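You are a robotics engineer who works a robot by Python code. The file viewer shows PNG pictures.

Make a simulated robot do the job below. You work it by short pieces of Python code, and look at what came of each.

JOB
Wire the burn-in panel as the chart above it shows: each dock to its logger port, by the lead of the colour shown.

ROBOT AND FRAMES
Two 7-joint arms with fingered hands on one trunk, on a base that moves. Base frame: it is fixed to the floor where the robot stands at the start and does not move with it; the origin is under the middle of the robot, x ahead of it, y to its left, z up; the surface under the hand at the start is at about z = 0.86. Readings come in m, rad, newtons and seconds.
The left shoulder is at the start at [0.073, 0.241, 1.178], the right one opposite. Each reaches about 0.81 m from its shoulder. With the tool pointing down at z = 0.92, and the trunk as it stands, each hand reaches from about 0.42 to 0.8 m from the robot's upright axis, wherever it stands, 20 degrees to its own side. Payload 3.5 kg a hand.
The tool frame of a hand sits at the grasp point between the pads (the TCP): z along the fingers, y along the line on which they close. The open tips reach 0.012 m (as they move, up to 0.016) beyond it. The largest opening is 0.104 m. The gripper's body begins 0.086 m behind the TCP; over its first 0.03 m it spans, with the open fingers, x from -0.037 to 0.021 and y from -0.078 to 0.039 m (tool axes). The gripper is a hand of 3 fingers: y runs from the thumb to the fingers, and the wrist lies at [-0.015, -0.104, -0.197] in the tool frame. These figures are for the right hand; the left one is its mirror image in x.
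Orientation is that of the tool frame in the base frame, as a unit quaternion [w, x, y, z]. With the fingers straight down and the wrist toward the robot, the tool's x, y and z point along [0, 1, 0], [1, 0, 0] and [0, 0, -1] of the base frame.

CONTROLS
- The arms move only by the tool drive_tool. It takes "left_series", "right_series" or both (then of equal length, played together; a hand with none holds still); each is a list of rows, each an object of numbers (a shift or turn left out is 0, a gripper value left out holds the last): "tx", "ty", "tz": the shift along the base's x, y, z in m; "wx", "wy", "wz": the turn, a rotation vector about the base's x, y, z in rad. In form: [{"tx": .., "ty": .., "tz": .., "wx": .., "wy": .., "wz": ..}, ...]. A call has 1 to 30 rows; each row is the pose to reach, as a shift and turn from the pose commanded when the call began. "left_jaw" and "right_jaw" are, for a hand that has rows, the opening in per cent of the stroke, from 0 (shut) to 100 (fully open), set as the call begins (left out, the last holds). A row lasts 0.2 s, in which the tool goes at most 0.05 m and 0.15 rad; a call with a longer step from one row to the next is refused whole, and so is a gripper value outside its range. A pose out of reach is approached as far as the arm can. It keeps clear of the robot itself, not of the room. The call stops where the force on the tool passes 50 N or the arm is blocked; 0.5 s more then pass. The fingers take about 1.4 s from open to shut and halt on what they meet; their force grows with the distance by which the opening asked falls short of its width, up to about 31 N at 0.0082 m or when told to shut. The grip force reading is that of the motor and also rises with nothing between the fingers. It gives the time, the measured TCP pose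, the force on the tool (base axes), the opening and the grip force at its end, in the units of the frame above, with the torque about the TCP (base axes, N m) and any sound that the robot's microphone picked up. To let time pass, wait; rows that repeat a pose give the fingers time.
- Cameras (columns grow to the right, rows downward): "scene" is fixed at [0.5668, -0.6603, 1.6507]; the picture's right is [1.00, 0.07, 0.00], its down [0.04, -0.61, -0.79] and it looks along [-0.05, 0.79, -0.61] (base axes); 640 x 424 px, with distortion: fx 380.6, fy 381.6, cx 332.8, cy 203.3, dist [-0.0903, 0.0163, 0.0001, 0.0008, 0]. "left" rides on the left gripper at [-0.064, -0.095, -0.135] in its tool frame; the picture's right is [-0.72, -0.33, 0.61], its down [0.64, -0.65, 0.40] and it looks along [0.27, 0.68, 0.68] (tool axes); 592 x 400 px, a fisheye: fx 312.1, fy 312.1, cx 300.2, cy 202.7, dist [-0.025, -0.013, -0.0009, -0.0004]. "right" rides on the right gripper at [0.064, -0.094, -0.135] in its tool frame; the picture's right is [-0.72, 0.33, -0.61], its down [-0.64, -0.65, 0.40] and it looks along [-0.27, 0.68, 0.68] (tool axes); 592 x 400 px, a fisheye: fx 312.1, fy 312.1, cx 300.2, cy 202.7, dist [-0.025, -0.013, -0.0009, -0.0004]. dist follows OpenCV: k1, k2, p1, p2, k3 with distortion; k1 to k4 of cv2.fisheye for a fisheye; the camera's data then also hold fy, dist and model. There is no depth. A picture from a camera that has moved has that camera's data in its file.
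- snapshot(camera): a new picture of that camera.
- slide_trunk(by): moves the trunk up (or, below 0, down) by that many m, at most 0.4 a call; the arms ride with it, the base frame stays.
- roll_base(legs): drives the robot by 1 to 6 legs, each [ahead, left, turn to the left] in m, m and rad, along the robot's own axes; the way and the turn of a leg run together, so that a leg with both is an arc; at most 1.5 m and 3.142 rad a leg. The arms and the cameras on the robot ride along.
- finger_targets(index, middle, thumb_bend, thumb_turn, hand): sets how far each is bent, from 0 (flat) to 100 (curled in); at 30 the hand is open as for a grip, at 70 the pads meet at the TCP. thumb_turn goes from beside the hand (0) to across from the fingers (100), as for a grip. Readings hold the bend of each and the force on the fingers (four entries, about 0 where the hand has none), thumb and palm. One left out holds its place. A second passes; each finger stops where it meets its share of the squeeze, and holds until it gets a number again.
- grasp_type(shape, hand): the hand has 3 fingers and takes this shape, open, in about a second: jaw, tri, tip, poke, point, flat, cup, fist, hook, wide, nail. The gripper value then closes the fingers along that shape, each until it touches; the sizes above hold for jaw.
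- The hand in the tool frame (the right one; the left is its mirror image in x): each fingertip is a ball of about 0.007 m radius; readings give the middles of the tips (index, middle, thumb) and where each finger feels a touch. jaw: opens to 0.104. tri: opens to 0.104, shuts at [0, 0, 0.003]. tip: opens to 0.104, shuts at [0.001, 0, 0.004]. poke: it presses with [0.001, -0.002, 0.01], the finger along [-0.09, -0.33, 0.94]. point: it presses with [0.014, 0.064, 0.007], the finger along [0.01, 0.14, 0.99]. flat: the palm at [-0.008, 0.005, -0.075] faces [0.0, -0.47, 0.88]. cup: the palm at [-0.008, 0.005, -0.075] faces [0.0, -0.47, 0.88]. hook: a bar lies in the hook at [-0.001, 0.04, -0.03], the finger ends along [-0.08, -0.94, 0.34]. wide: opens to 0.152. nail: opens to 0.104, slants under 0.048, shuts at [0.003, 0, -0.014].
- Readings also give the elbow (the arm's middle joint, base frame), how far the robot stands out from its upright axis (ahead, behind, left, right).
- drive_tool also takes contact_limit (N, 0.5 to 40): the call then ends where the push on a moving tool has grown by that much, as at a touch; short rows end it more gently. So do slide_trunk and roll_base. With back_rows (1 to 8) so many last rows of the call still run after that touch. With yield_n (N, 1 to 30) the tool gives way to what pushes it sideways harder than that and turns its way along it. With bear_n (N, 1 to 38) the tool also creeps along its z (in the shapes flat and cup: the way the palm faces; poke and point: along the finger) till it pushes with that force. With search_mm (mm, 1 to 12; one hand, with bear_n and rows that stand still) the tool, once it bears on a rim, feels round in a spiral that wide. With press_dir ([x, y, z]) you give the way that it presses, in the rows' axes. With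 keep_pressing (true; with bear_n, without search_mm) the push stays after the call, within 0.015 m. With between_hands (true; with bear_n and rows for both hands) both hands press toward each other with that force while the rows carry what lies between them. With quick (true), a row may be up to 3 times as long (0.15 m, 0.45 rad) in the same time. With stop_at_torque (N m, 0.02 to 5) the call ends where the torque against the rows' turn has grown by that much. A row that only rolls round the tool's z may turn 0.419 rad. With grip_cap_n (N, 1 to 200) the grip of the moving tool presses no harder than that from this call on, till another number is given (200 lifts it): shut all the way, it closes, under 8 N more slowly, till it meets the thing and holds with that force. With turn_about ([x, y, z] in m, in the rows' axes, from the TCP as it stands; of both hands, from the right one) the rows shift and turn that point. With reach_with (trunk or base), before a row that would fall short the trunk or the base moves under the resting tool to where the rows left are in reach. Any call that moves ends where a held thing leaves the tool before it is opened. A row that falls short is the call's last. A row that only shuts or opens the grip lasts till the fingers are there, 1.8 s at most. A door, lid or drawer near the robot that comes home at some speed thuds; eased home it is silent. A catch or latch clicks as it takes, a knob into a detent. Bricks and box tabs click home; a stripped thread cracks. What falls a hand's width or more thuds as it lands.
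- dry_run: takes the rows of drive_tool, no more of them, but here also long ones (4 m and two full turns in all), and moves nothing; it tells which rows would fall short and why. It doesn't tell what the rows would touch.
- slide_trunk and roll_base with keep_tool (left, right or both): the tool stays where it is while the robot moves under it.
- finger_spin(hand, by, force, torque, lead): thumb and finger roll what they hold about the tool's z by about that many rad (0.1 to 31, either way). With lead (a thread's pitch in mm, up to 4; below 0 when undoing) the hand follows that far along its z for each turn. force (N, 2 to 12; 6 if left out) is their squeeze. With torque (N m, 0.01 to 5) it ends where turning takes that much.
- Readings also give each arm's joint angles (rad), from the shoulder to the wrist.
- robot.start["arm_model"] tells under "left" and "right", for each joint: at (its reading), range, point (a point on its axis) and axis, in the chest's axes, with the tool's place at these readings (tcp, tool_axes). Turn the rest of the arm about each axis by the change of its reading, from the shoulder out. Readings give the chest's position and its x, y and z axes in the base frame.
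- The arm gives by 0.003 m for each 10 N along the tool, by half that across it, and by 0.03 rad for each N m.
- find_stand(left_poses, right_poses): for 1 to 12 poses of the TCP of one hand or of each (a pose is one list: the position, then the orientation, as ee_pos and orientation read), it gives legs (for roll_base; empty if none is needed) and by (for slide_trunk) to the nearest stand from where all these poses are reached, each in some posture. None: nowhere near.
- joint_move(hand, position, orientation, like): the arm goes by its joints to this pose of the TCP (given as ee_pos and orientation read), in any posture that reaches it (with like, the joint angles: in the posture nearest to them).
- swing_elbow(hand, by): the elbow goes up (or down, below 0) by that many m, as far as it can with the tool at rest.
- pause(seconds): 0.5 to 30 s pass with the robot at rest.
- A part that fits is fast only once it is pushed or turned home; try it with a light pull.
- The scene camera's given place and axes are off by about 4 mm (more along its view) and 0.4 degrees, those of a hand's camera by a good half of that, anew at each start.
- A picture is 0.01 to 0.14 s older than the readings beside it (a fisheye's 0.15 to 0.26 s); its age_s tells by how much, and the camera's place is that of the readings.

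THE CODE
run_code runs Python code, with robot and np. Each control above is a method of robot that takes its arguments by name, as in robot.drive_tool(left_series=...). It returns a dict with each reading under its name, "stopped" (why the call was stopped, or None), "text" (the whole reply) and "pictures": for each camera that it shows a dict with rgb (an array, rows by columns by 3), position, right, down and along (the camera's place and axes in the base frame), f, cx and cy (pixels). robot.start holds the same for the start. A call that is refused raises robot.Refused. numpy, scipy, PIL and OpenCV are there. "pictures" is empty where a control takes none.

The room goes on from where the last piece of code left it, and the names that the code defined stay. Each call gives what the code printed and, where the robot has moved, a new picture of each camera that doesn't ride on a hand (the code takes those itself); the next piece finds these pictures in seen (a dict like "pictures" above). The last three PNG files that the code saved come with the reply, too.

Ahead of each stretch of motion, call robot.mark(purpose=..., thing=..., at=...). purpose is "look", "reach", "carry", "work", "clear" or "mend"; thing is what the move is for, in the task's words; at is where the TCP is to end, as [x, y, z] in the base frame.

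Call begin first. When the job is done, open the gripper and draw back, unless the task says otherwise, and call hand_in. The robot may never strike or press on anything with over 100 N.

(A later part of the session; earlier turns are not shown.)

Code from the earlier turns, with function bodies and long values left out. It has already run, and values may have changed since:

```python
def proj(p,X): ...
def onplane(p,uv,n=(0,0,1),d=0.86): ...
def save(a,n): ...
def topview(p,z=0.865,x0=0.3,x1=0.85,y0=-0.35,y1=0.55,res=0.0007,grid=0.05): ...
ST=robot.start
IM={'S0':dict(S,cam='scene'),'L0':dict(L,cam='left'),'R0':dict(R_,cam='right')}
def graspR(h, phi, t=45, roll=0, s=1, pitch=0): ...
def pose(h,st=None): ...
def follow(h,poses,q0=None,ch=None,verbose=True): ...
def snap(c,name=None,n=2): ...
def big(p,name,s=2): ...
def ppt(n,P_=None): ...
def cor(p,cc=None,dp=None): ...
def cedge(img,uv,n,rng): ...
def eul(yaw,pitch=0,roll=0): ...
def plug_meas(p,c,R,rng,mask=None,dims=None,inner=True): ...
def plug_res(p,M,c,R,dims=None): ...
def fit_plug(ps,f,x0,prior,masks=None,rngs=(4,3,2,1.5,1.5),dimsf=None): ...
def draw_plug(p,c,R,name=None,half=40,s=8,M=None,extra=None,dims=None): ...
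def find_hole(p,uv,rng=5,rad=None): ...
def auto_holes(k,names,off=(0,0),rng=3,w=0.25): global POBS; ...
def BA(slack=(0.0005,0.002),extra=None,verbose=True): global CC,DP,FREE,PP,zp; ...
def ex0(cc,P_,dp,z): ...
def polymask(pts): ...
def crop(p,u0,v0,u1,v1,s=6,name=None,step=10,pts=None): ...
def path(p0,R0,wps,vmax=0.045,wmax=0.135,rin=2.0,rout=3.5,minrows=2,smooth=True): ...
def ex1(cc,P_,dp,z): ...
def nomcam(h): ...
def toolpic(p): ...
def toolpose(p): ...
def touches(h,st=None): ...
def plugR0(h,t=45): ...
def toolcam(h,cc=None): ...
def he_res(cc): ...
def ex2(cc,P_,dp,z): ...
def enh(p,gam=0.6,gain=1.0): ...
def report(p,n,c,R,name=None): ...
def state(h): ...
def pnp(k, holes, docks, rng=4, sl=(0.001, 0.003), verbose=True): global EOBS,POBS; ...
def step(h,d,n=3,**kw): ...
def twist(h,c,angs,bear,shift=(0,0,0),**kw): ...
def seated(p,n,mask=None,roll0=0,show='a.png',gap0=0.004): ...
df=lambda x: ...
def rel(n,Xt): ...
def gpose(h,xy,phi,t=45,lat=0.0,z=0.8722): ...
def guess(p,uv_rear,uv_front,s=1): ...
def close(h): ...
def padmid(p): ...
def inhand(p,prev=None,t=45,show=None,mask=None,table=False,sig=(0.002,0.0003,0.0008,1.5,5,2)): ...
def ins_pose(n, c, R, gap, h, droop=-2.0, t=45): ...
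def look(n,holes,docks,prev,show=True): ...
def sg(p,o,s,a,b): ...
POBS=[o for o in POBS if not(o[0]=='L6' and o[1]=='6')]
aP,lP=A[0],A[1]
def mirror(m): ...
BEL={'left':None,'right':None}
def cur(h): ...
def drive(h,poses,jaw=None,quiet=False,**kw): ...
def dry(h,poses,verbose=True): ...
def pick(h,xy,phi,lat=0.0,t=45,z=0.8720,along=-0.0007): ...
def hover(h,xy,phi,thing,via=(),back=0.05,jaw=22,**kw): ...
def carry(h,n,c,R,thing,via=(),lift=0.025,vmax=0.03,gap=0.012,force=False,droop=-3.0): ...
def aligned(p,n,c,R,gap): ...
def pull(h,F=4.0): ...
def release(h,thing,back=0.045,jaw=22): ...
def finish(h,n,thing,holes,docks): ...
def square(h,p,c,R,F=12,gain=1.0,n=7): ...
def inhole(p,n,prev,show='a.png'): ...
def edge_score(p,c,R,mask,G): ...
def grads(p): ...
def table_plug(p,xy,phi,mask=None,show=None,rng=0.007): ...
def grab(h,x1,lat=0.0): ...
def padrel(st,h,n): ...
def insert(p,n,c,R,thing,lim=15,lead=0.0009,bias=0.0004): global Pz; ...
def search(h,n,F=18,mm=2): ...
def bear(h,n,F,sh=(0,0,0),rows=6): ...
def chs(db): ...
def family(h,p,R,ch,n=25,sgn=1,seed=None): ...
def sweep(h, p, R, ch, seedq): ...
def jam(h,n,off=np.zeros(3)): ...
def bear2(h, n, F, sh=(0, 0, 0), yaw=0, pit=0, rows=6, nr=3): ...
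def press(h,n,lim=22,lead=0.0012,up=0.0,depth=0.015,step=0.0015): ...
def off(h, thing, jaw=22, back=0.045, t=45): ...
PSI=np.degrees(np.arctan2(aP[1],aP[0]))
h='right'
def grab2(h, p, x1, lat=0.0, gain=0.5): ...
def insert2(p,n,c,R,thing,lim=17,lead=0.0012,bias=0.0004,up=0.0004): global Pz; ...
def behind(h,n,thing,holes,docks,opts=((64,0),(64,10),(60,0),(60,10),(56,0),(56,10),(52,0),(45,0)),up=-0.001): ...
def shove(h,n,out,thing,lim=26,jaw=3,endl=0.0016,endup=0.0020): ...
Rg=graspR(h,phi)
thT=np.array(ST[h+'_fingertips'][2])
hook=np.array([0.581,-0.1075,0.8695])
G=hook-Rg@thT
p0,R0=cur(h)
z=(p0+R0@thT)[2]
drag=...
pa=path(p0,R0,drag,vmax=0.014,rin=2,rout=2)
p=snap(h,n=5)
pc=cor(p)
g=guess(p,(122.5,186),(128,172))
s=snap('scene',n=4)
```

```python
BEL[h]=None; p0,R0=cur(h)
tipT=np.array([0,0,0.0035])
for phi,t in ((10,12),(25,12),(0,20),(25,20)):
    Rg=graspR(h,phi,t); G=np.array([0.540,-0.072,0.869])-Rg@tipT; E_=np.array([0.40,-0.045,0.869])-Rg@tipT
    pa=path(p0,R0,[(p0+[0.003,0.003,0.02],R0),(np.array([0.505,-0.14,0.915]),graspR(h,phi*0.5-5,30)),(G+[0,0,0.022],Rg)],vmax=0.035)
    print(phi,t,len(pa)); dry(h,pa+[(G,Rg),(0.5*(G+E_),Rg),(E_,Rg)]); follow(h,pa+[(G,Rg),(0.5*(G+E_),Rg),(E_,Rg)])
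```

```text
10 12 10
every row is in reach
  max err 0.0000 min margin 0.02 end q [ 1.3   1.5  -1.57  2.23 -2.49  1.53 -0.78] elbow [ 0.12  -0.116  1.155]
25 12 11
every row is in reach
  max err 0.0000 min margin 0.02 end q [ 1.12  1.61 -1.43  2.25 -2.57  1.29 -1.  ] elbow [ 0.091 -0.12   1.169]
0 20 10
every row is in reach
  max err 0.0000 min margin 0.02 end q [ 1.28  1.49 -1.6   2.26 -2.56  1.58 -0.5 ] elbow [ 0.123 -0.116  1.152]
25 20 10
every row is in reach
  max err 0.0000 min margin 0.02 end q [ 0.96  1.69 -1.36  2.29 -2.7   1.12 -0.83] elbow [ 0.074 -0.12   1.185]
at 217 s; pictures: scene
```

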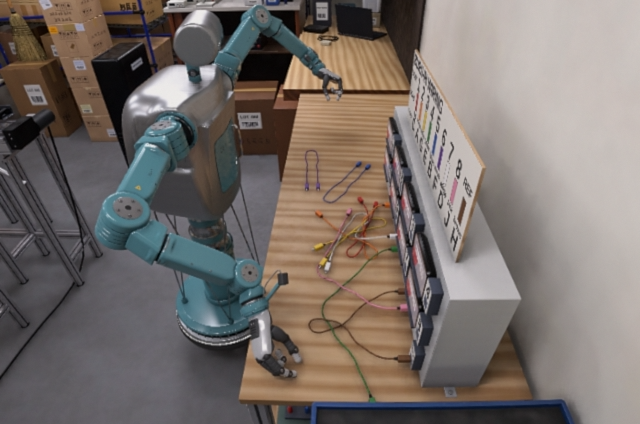

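```python
phi,t=10,12
Rg=graspR(h,phi,t); G=np.array([0.540,-0.072,0.869])-Rg@tipT
pa=path(p0,R0,[(p0+[0.003,0.003,0.02],R0),(np.array([0.505,-0.14,0.915]),graspR(h,phi*0.5-5,30)),(G+[0,0,0.012],Rg)],vmax=0.035)
robot.mark(purpose='mend',thing='green lead cord',at=G.tolist())
drive(h,pa,jaw=1)
drive(h,[(G+[0,0,dz],Rg) for dz in (0.008,0.004,0.001,-0.001,-0.003,-0.005)],contact_limit=2.5); BEL[h]=None
p0,R0=cur(h); E_=np.array([0.415,-0.048,0])+[0,0,p0[2]]
robot.mark(purpose='mend',thing='green lead cord',at=E_.tolist())
drive(h,path(p0,R0,[(E_,R0)],vmax=0.011,rin=2,rout=2),bear_n=3.0,press_dir=[0,0,-1])
p=snap(h); big(p,'a.png')
s=snap('scene',n=4); save(topview(cor(s),0.867,0.30,0.76,-0.35,0.5,0.00065),'b.png')
```

```text
t=219.3 stop=None p=[ 0.5395 -0.0718  0.8838] F=[-0.2, 0.1, -0.4] T=[0.03, -0.01, -0.03] w=0.0001 g=30.7 ff=[0.1, 0.1, 0.0, 0.0, 0.1, 0.1]
   tips [[0.0042, -0.0134, -0.0041], [-0.0094, 0.0001, -0.0547], [-0.0058, 0.0102, -0.0033]] q [1.833, 1.138, -2.054, 1.655, -2.257, 1.306, -0.93]
    right joints allow a turn about the tool's z of: [1.571, -1.222]
t=220.9 stop=None p=[ 0.5381 -0.0719  0.8684] F=[0.8, -0.2, 0.1] T=[0.02, -0.01, 0.01] w=0.0001 g=31.7 ff=[0.1, 0.1, 0.1, 0.0, 0.1, 0.0]
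   tips [[0.0042, -0.0134, -0.0041], [-0.0088, 0.0008, -0.0552], [-0.0066, 0.0106, -0.0038]] q [1.792, 1.124, -2.059, 1.634, -2.278, 1.274, -0.901]
    right joints allow a turn about the tool's z of: [1.571, -1.222]
t=224.1 stop=None p=[ 0.4206 -0.0481  0.8671] F=[10.2, 4.7, 5.0] T=[-0.02, -0.08, 0.09] w=0.0001 g=30.7 ff=[0.0, 0.1, 0.1, 0.0, 0.0, 0.0]
   tips [[0.0042, -0.0134, -0.0041], [-0.0088, 0.0008, -0.0552], [-0.0048, 0.0101, -0.0051]] q [1.775, 1.447, -2.066, 2.161, -2.473, 1.459, -0.75]
    right joints allow a turn about the tool's z of: [4.363, -1.396]
at 224 s; pictures: scene, a.png, b.png
```

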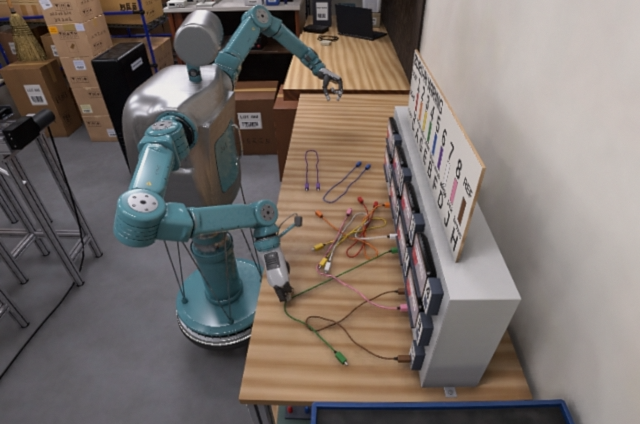

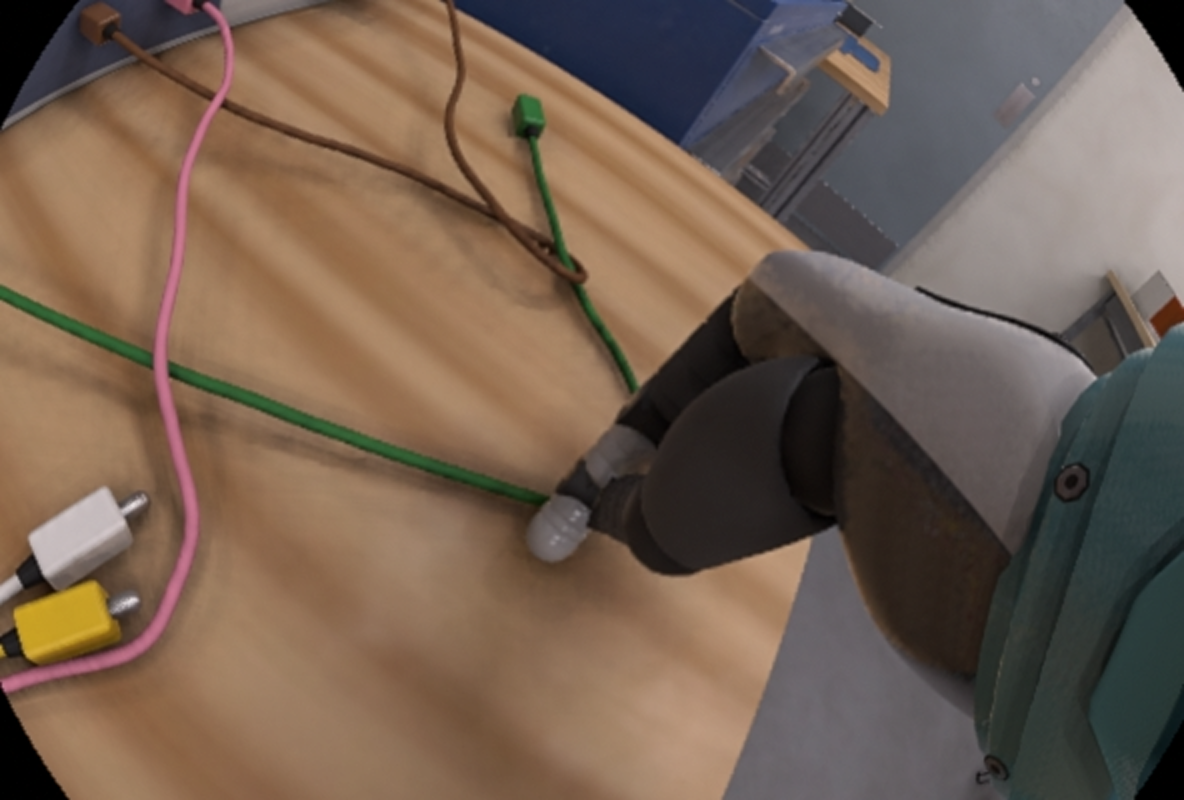

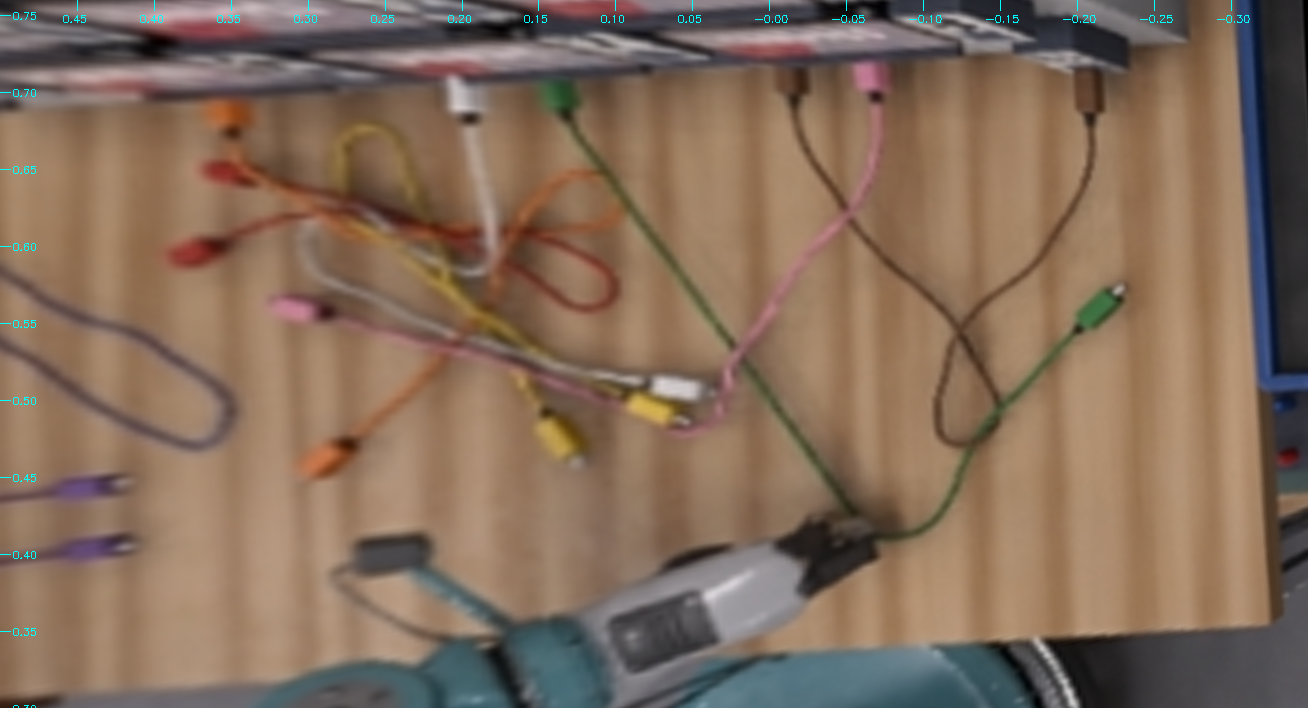

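```python
BEL[h]=None; p0,R0=cur(h); d=np.array([0.016,0.009,0.008])
robot.mark(purpose='clear',thing='green lead cord',at=(p0+d).tolist())
drive(h,[(p0+d*0.5,R0),(p0+d*0.85,R0),(p0+d,R0),(p0+d,R0)],jaw=22); BEL[h]=None
p=snap(h); big(p,'a.png')
s=snap('scene',n=4); save(topview(cor(s),0.867,0.30,0.76,-0.35,0.5,0.00065),'b.png')
```

```text
t=225.7 stop=None p=[ 0.4314 -0.0404  0.8739] F=[-0.9, 0.9, 2.4] T=[-0.03, -0.03, 0.0] w=0.029 g=0.1 ff=[0.0, 0.1, 0.1, 0.0, 0.1, 0.0]
   tips [[0.0006, 0.0155, 0.0031], [-0.0097, -0.0026, -0.0475], [0.0023, -0.028, 0.0031]] q [1.782, 1.396, -2.046, 2.135, -2.428, 1.489, -0.75]
    right joints allow a turn about the tool's z of: [4.363, -1.396]
at 226 s; pictures: scene, a.png, b.png
```

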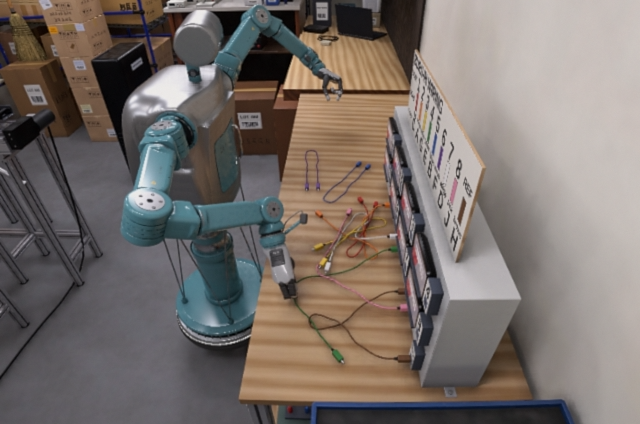

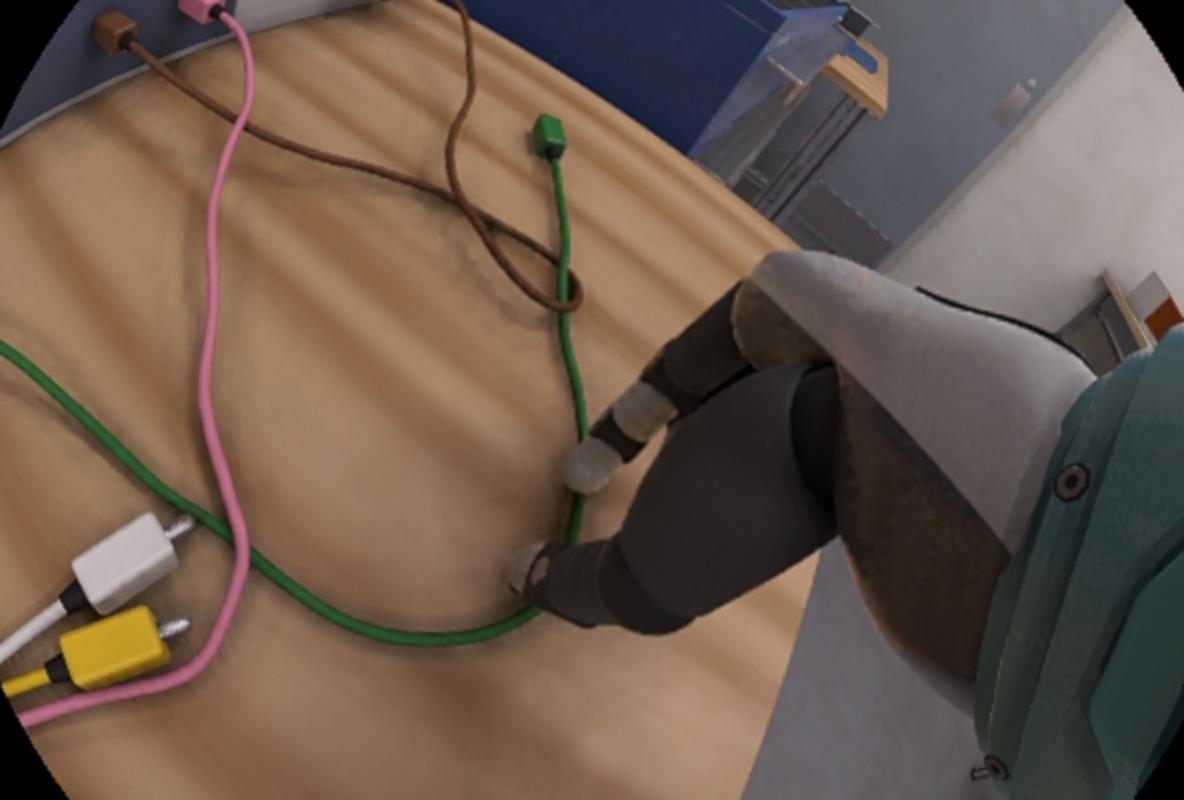

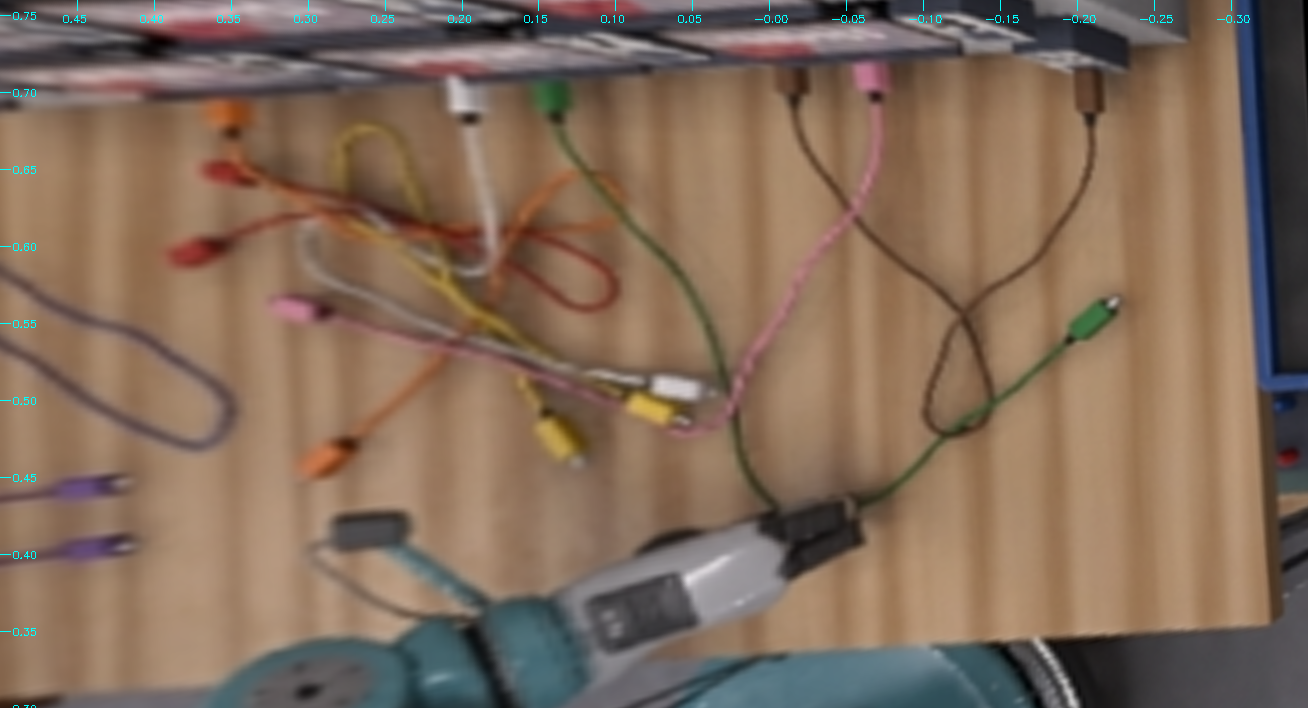

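```python
thing='pink lead plug'
g=sg(s,(0,0),1,proj(cor(s),np.array([0.5575,0.293,0.867])),proj(cor(s),np.array([0.5625,0.322,0.867]))); print(g)
xy=(0.560,0.308); phi=80; p0,R0=cur(h)
p=hover(h,xy,phi,thing,via=[(p0+[0.002,0.003,0.025],R0),(np.array([0.49,0.10,0.94]),graspR(h,45,32))])
if p:
    big(p,'b.png'); pnp(p['name'],['B','C','5'],['5'],rng=6,sl=(0.002,0.005))
    x1,b=table_plug(p,xy,phi,show='a.png')
    save(topview(cor(p),0.865,0.50,0.72,0.20,0.45,0.00025),'c.png')
```

```text
(array([0.56  , 0.3075]), np.float64(80.21759296819279))
rows 15
every row is in reach
t=229.6 stop=None p=[0.5544 0.2705 0.9063] F=[-0.1, -0.5, -0.5] T=[0.01, 0.0, 0.02] w=0.0214 g=0.1 ff=[0.0, 0.0, 0.0, 0.1, 0.1, 0.0]
   tips [[0.0004, 0.0184, 0.004], [-0.0087, -0.0044, -0.0469], [0.0001, -0.0188, 0.003]] q [1.546, 1.009, -1.824, 1.92, -2.655, 0.429, -1.087]
    right joints allow a turn about the tool's z of: [6.283, -2.793]
pnp R105 holes [('B', [-0.0, -0.0]), ('C', [2.9, 5.0]), ('5', [0.0, 0.1])] edges 16 rms 0.75 slack [-0.7 -0.2  0.1  0.3 -0.7  0.1]
plug centre [0.5584 0.3054] phi,roll,pitch [74.8 -4.2  0. ] score 0.70 rms 0.86 n 26
at 230 s; pictures: scene, b.png, a.png, c.png
```

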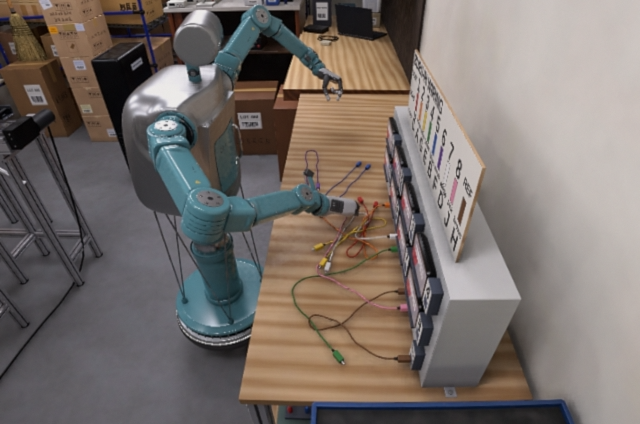

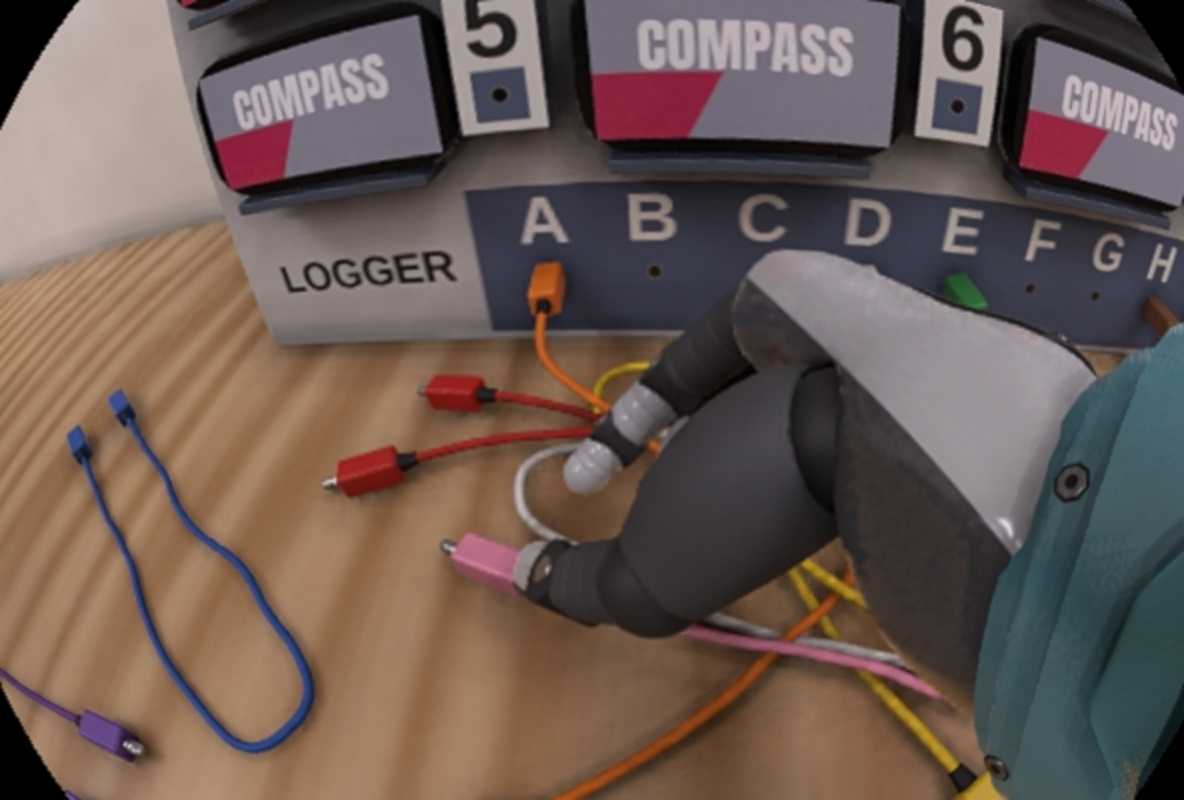

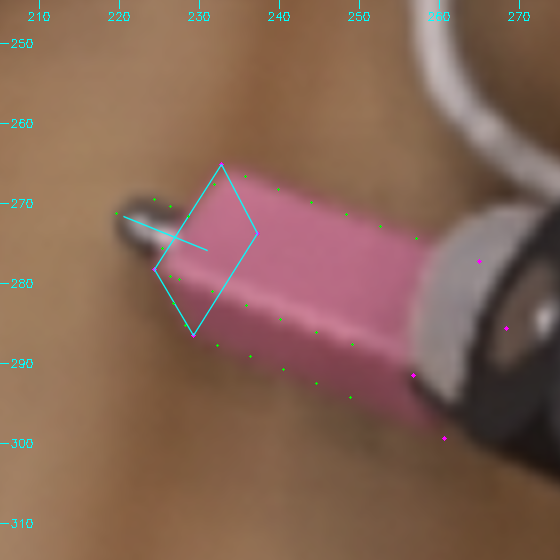

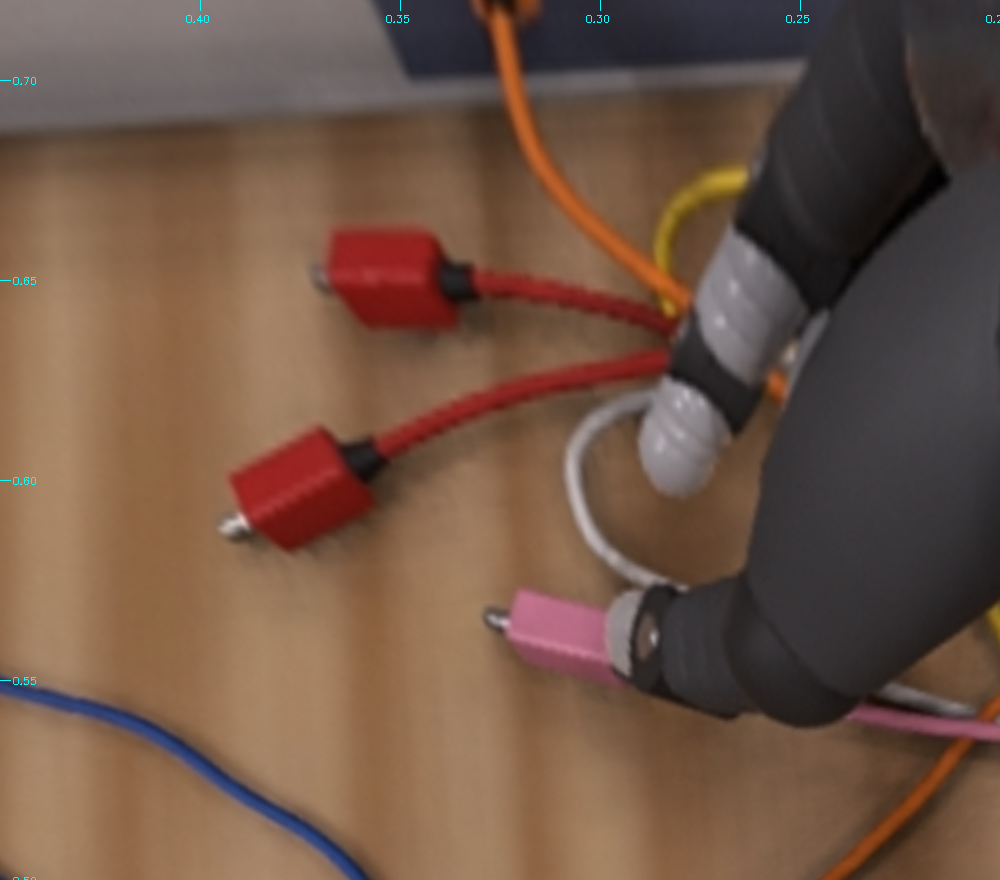

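```python
pnp(p['name'],['B','5','6','F','G'],['5','6'],rng=4,sl=(0.002,0.005)) if False else None
POBS[:]=[o for o in POBS if not(o[0]==p['name'] and o[1]=='C')]
pnp(p['name'],['B','5','6','F'],['5','6'],rng=4,sl=(0.002,0.005))
x1,b=table_plug(p,(0.5584,0.3054),75,show=None)
xr1,b=table_plug(p,(0.594,0.373),112,show='a.png')
g=grab2(h,p,x1,0.003)
if g: c,R,xh=g
big(IM[list(IM)[-1]],'b.png')
```

```text
pnp R105 holes [('B', [0.1, 0.0]), ('5', [0.0, 0.1]), ('6', [-0.2, 0.1]), ('F', [0.0, -0.0])] edges 33 rms 0.27 slack [-0.8 -0.1  0.5  1.1 -0.9  0.9]
plug centre [0.5587 0.3056] phi,roll,pitch [74.9 -4.5 -0. ] score 0.69 rms 0.86 n 26
plug centre [0.5953 0.372 ] phi,roll,pitch [118.2  -2.6   0.4] score 0.85 rms 0.89 n 43
offset mm [-0.5  0.5]
t=232.5 stop=None p=[0.5556 0.3037 0.8717] F=[0.7, -0.7, 2.0] T=[-0.02, -0.01, 0.05] w=0.0214 g=0.1 ff=[1.1, 0.0, 0.1, 0.0, 0.6, 0.1]
   tips [[0.0004, 0.0184, 0.004], [-0.0087, -0.0044, -0.0469], [0.0001, -0.0188, 0.003]] q [1.262, 0.901, -1.585, 1.901, -2.841, 0.616, -0.998]
    right_touch: [[-0.0054, 0.019, 0.012], -, [-0.0062, -0.0209, 0.0115]] | right joints allow a turn about the tool's z of: [6.283, -2.793]
dz -0.0003 dxy [-0.0006  0.0006]
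t=233.2 stop=None p=[0.5554 0.3038 0.872 ] F=[-1.1, -0.9, 3.3] T=[0.04, 0.01, 0.03] w=0.0025 g=11.3 ff=[2.4, 0.0, 0.0, 0.0, 4.5, 0.0]
   tips [[0.0012, 0.0109, 0.0053], [-0.0087, -0.0044, -0.0469], [0.0013, -0.0149, 0.0042]] q [1.264, 0.901, -1.585, 1.901, -2.84, 0.616, -0.998]
    left_mean force: [0.02, -0.23, -0.33] | right_mean force: [-0.02, -0.5, 2.32] | right_touch: [[-0.0009, 0.0069, 0.0073], -, [-0.0014, -0.0126, 0.0097]] | right joints allow a turn about the tool's z of: [6.283, -2.793]
in hand: mm [11.61 -1.49  0.66] deg [ 1.6  0.2 -0.1] sd [0.18 0.29 0.38] [0.8 0.7 1.3] rms 1.16 n 21 tip(a,l,up) [25.8  1.5 -3.9]
odd grip
at 233 s; pictures: scene, a.png, c.png, b.png
```

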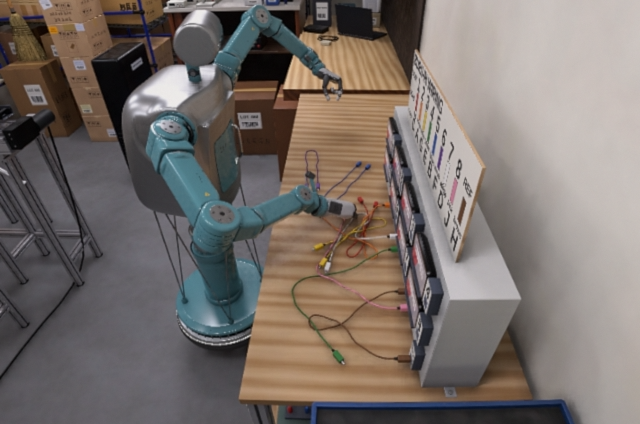

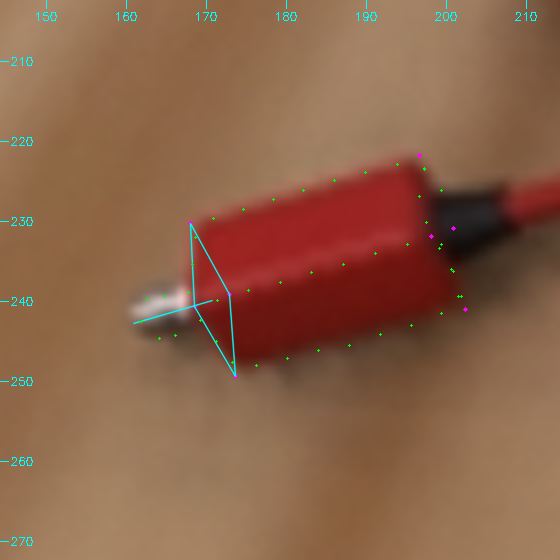

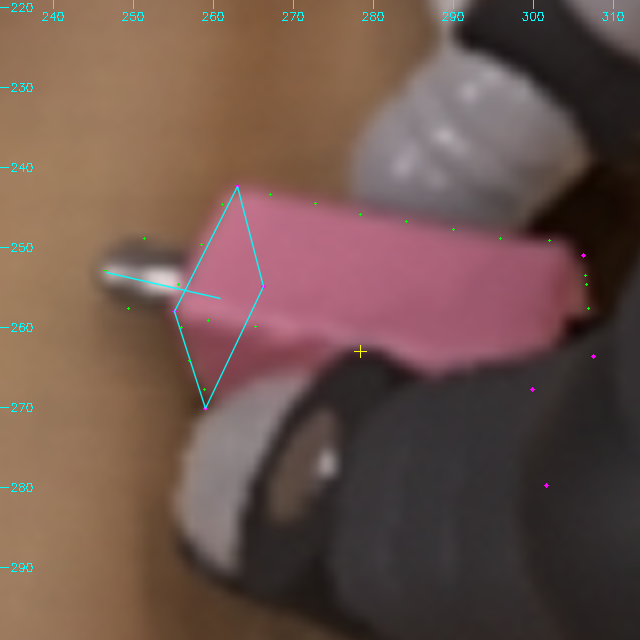

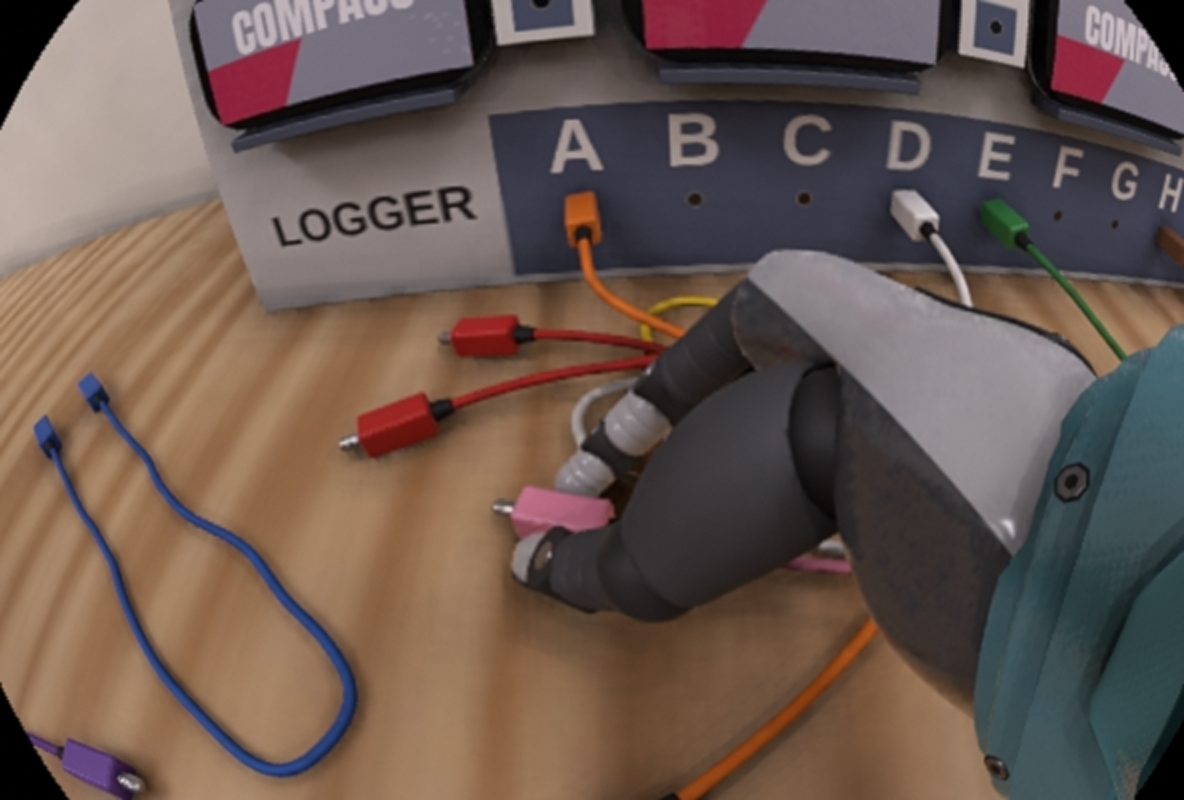

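```python
BEL[h]=None; p0,R0=cur(h)
drive(h,[(p0+[0,0,0.0010],R0)]*3,jaw=0); BEL[h]=None
p=snap(h); c,R,xh,b=inhand(p,table=True,show='c.png')
```

```text
t=234.3 stop=None p=[0.557  0.303  0.8714] F=[0.8, -0.2, 1.2] T=[0.04, 0.04, -0.01] w=0.0062 g=14.0 ff=[12.9, 0.0, 0.1, 0.1, 14.2, 0.0]
   tips [[0.0016, 0.0092, 0.0039], [-0.0087, -0.0032, -0.0551], [0.0007, -0.0132, 0.0035]] q [1.264, 0.899, -1.587, 1.897, -2.84, 0.614, -1.0]
    left_mean force: [0.34, 0.14, 0.06] | right_mean force: [-0.23, -0.13, 1.36] | right_touch: [[0.0005, 0.0049, 0.0047], -, [0.0012, -0.0089, 0.0043]] | right joints allow a turn about the tool's z of: [6.283, -2.793]
in hand: mm [13.04 -0.23 -1.97] deg [ 2.5 -0.  -0.6] sd [0.23 0.32 0.44] [0.7 0.7 1.2] rms 0.79 n 20 tip(a,l,up) [26.1  2.8 -4.1]
at 234 s; pictures: scene, c.png
```

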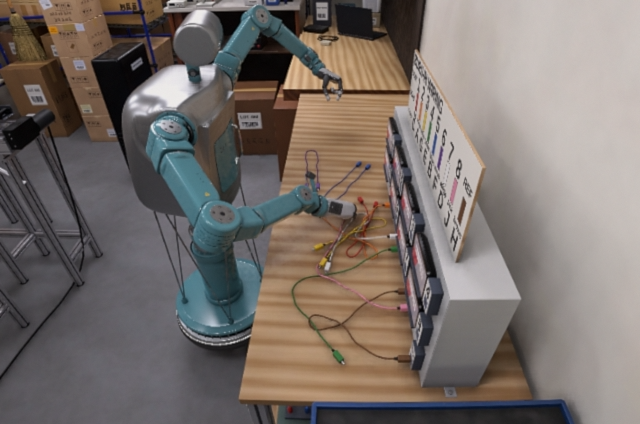

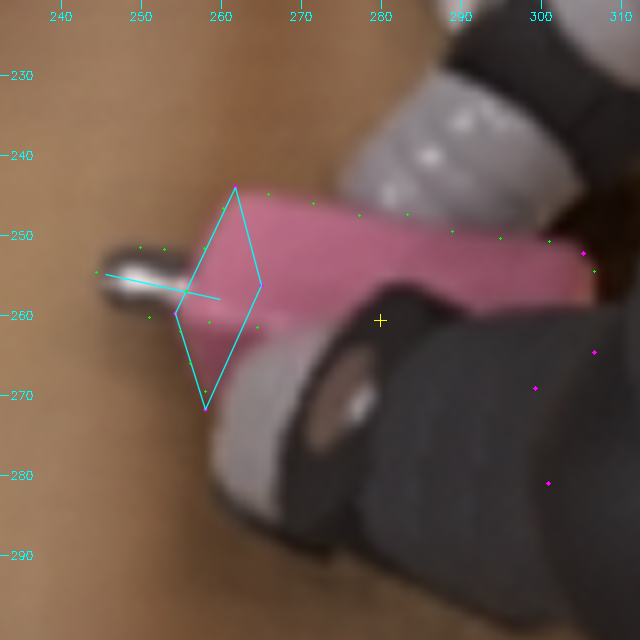

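```python
p0,R0=cur(h)
via=[(p0+[0,0,0.025],R0),(np.array([0.545,0.25,1.02]),graspR(h,55,48)),(np.array([0.53,0.11,1.13]),graspR(h,25,52)),(np.array([0.55,-0.04,1.10]),graspR(h,8,48)),(np.array([0.61,-0.17,1.03]),graspR(h,3,45))]
Pi,Ri=ins_pose('8',c,R,0.012,h,droop=-3)
pa=path(p0,R0,via+[(Pi-0.02*aP+[0,0,0.005],Ri),(Pi,Ri)],vmax=0.035); print(len(pa)); dry(h,pa); dry(h,pa+[ins_pose('8',c,R,-0.018,h,droop=-3)]); follow(h,pa+[ins_pose('8',c,R,-0.018,h,droop=-3)])
for t in (64,56,50):
    Rn=graspR(h,PSI,t); dry(h,pa[::2]+[(ppt('8')-0.044*aP,Rn),(ppt('8')-0.017*aP,Rn)])
```

```text
26
every row is in reach
every row is in reach
  max err 0.0001 min margin 0.13 end q [ 1.69  0.83 -1.7   0.55 -2.12  0.74 -1.27] elbow [ 0.299 -0.021  1.163]
every row is in reach
every row is in reach
every row is in reach
at 234 s; pictures: scene
```

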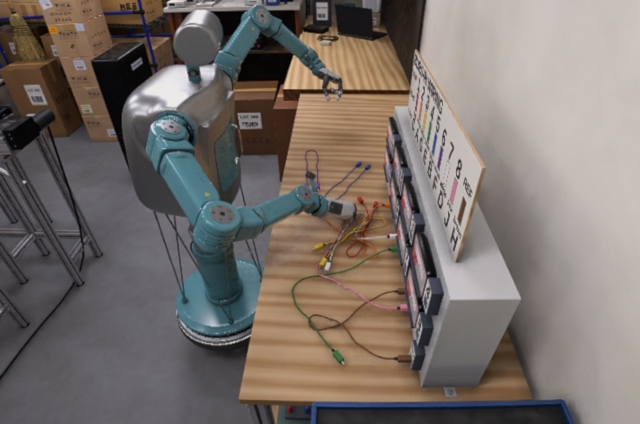

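```python
p=carry(h,'8',c,R,thing,via=via,lift=0,vmax=0.035)
big(p,'a.png')
pnp(p['name'],['8','4'],['8','4'],rng=5,sl=(0.002,0.005))
c,R,xi,_=inhand(p,xh,show='c.png'); report(p,'8',c,R,'b.png')
```

```text
rows 26
every row is in reach
t=240.0 stop=None p=[ 0.6716 -0.2257  0.9981] F=[0.0, -0.8, -0.2] T=[0.0, 0.01, -0.04] w=0.0065 g=14.2 ff=[12.7, 0.0, 0.0, 0.0, 12.8, 0.0]
   tips [[0.0016, 0.0092, 0.0039], [-0.0086, -0.002, -0.06], [0.0007, -0.0132, 0.0035]] q [1.562, 1.021, -1.417, 0.888, -2.382, 0.876, -1.168]
    right_touch: [[0.0014, 0.0047, 0.0039], -, [0.0011, -0.0079, 0.002]] | right joints allow a turn about the tool's z of: [0.349, -1.396]
pnp R108 holes [('8', [-0.5, -0.1]), ('4', [-0.4, 0.1])] edges 35 rms 0.65 slack [-0.1  0.1  1.5  2.5 -0.   0.9]
in hand: mm [13.8  -0.27 -2.2 ] deg [ 1.9 -3.5  0.3] sd [0.17 0.26 0.36] [0.9 1.2 1.4] rms 0.80 n 22 tip(a,l,up) [26.6  2.4 -2.3]
tip - socket (a,l,up) mm [-11.57   0.44   0.3 ] yaw,elev deg [-0.8  0.7] | vision tool - reading mm [ 0.9 -0.3  0.5]
at 240 s; pictures: scene, a.png, c.png, b.png
```

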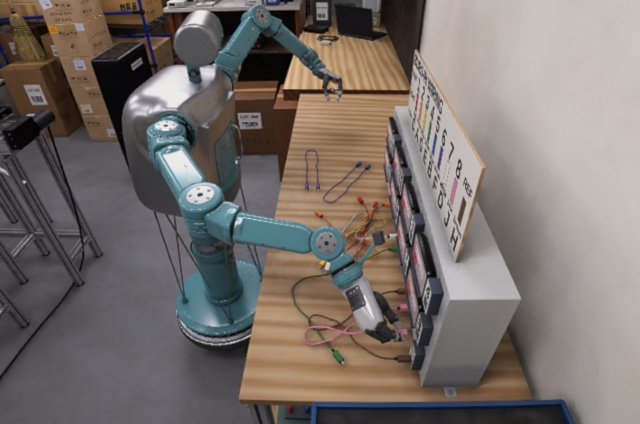

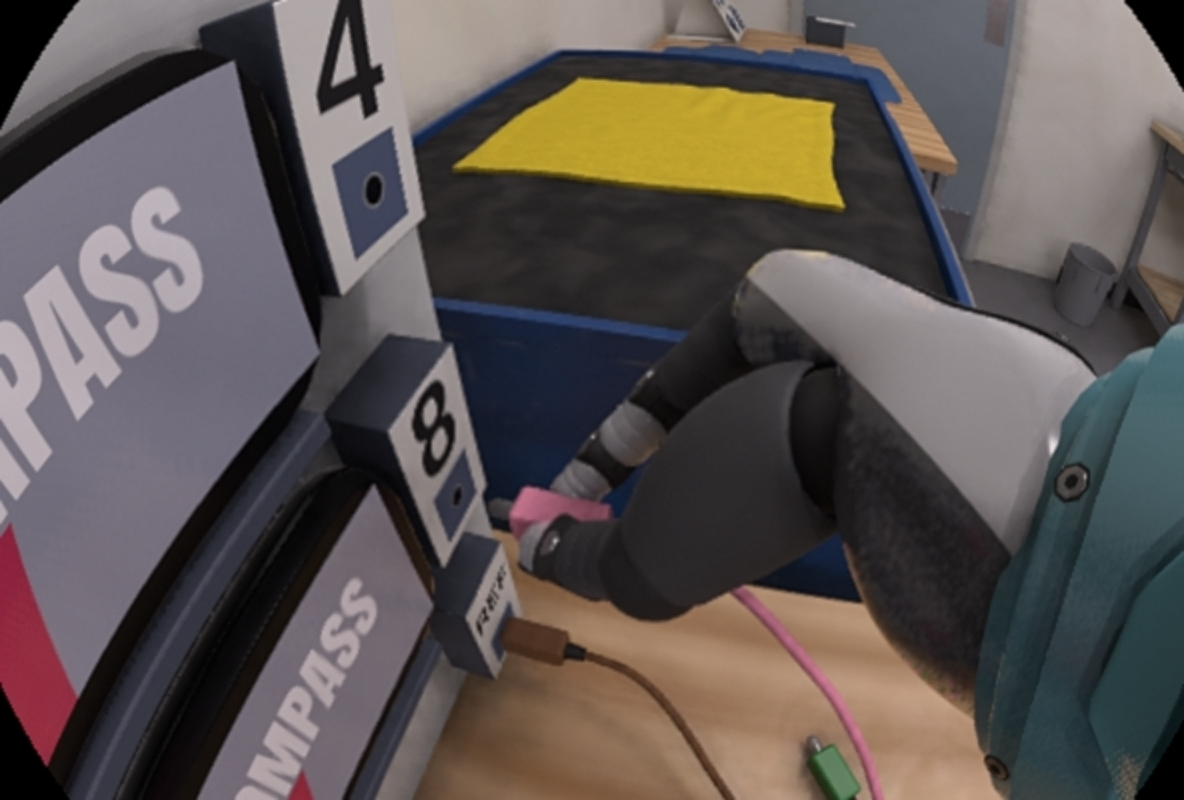

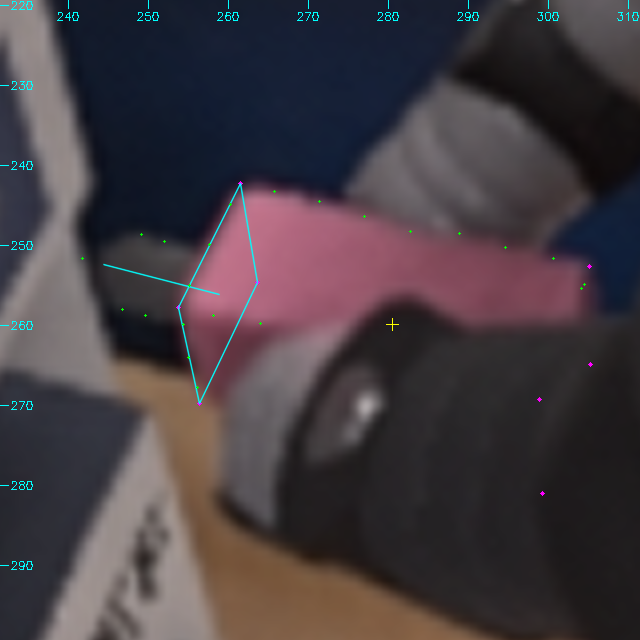

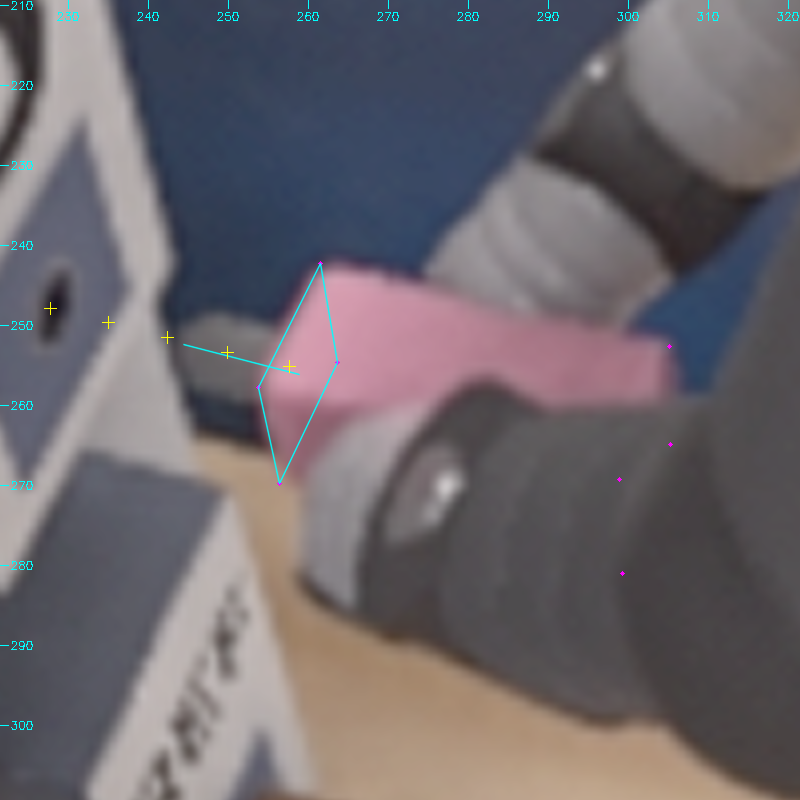

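```python
ok,d=insert2(p,'8',c,R,thing,lim=18)
if not ok:
    p=snap(h); pnp(p['name'],['4'],['8','4'],rng=4,sl=(0.002,0.005)); xx=xi.copy(); xx[0]-=0.001; out=inhole(p,'8',xx)
```

```text
t=243.9 stop=stopped in row 15 (right hand): the force on the tool changed by as much as was asked; the commanded pose now lies on the row's line, as far along as the tool got p=[ 0.6921 -0.2287  1.0007] F=[-6.2, 0.7, 2.8] T=[0.03, 0.01, -0.08] w=0.0043 g=30.5 ff=[28.7, 0.0, 0.1, 0.1, 31.0, 0.1]
   tips [[0.0012, 0.0079, 0.0039], [-0.0089, -0.0019, -0.0589], [-0.0049, -0.0127, 0.0019]] q [1.592, 0.881, -1.408, 0.641, -2.334, 0.826, -1.3]
    right_touch: [[0.0007, 0.0051, 0.0034], -, [-0.0037, -0.0082, 0.0023]] | right joints allow a turn about the tool's z of: [0.175, -0.873] | stopped in row 15 (right hand): the force on the tool changed by as much as was asked; the commanded pose now lies on the row's line, as far along as the tool got
depth,l,up mm [ 8.6 -3.8  2.5] pad [-18.   -2.5   2.7] [-6.1  1.1  2.8] no snap
F [-6.1  1.1  2.8] M at mouth [ 0.012  0.024 -0.128]
pnp R109 holes [('4', [-0.8, 0.3])] edges 34 rms 0.61 slack [-0.4  0.2  0.9  3.  -1.5 -0. ]
in hole: gap 5.7 mm, at mouth [0.1 0.1] yaw,elev [ 7.9 -0.5] in hand [11.6 -0.5 -1.8] [10.6 -3.4 -0.8] rms 0.96
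at 244 s; pictures: scene, a.png
```

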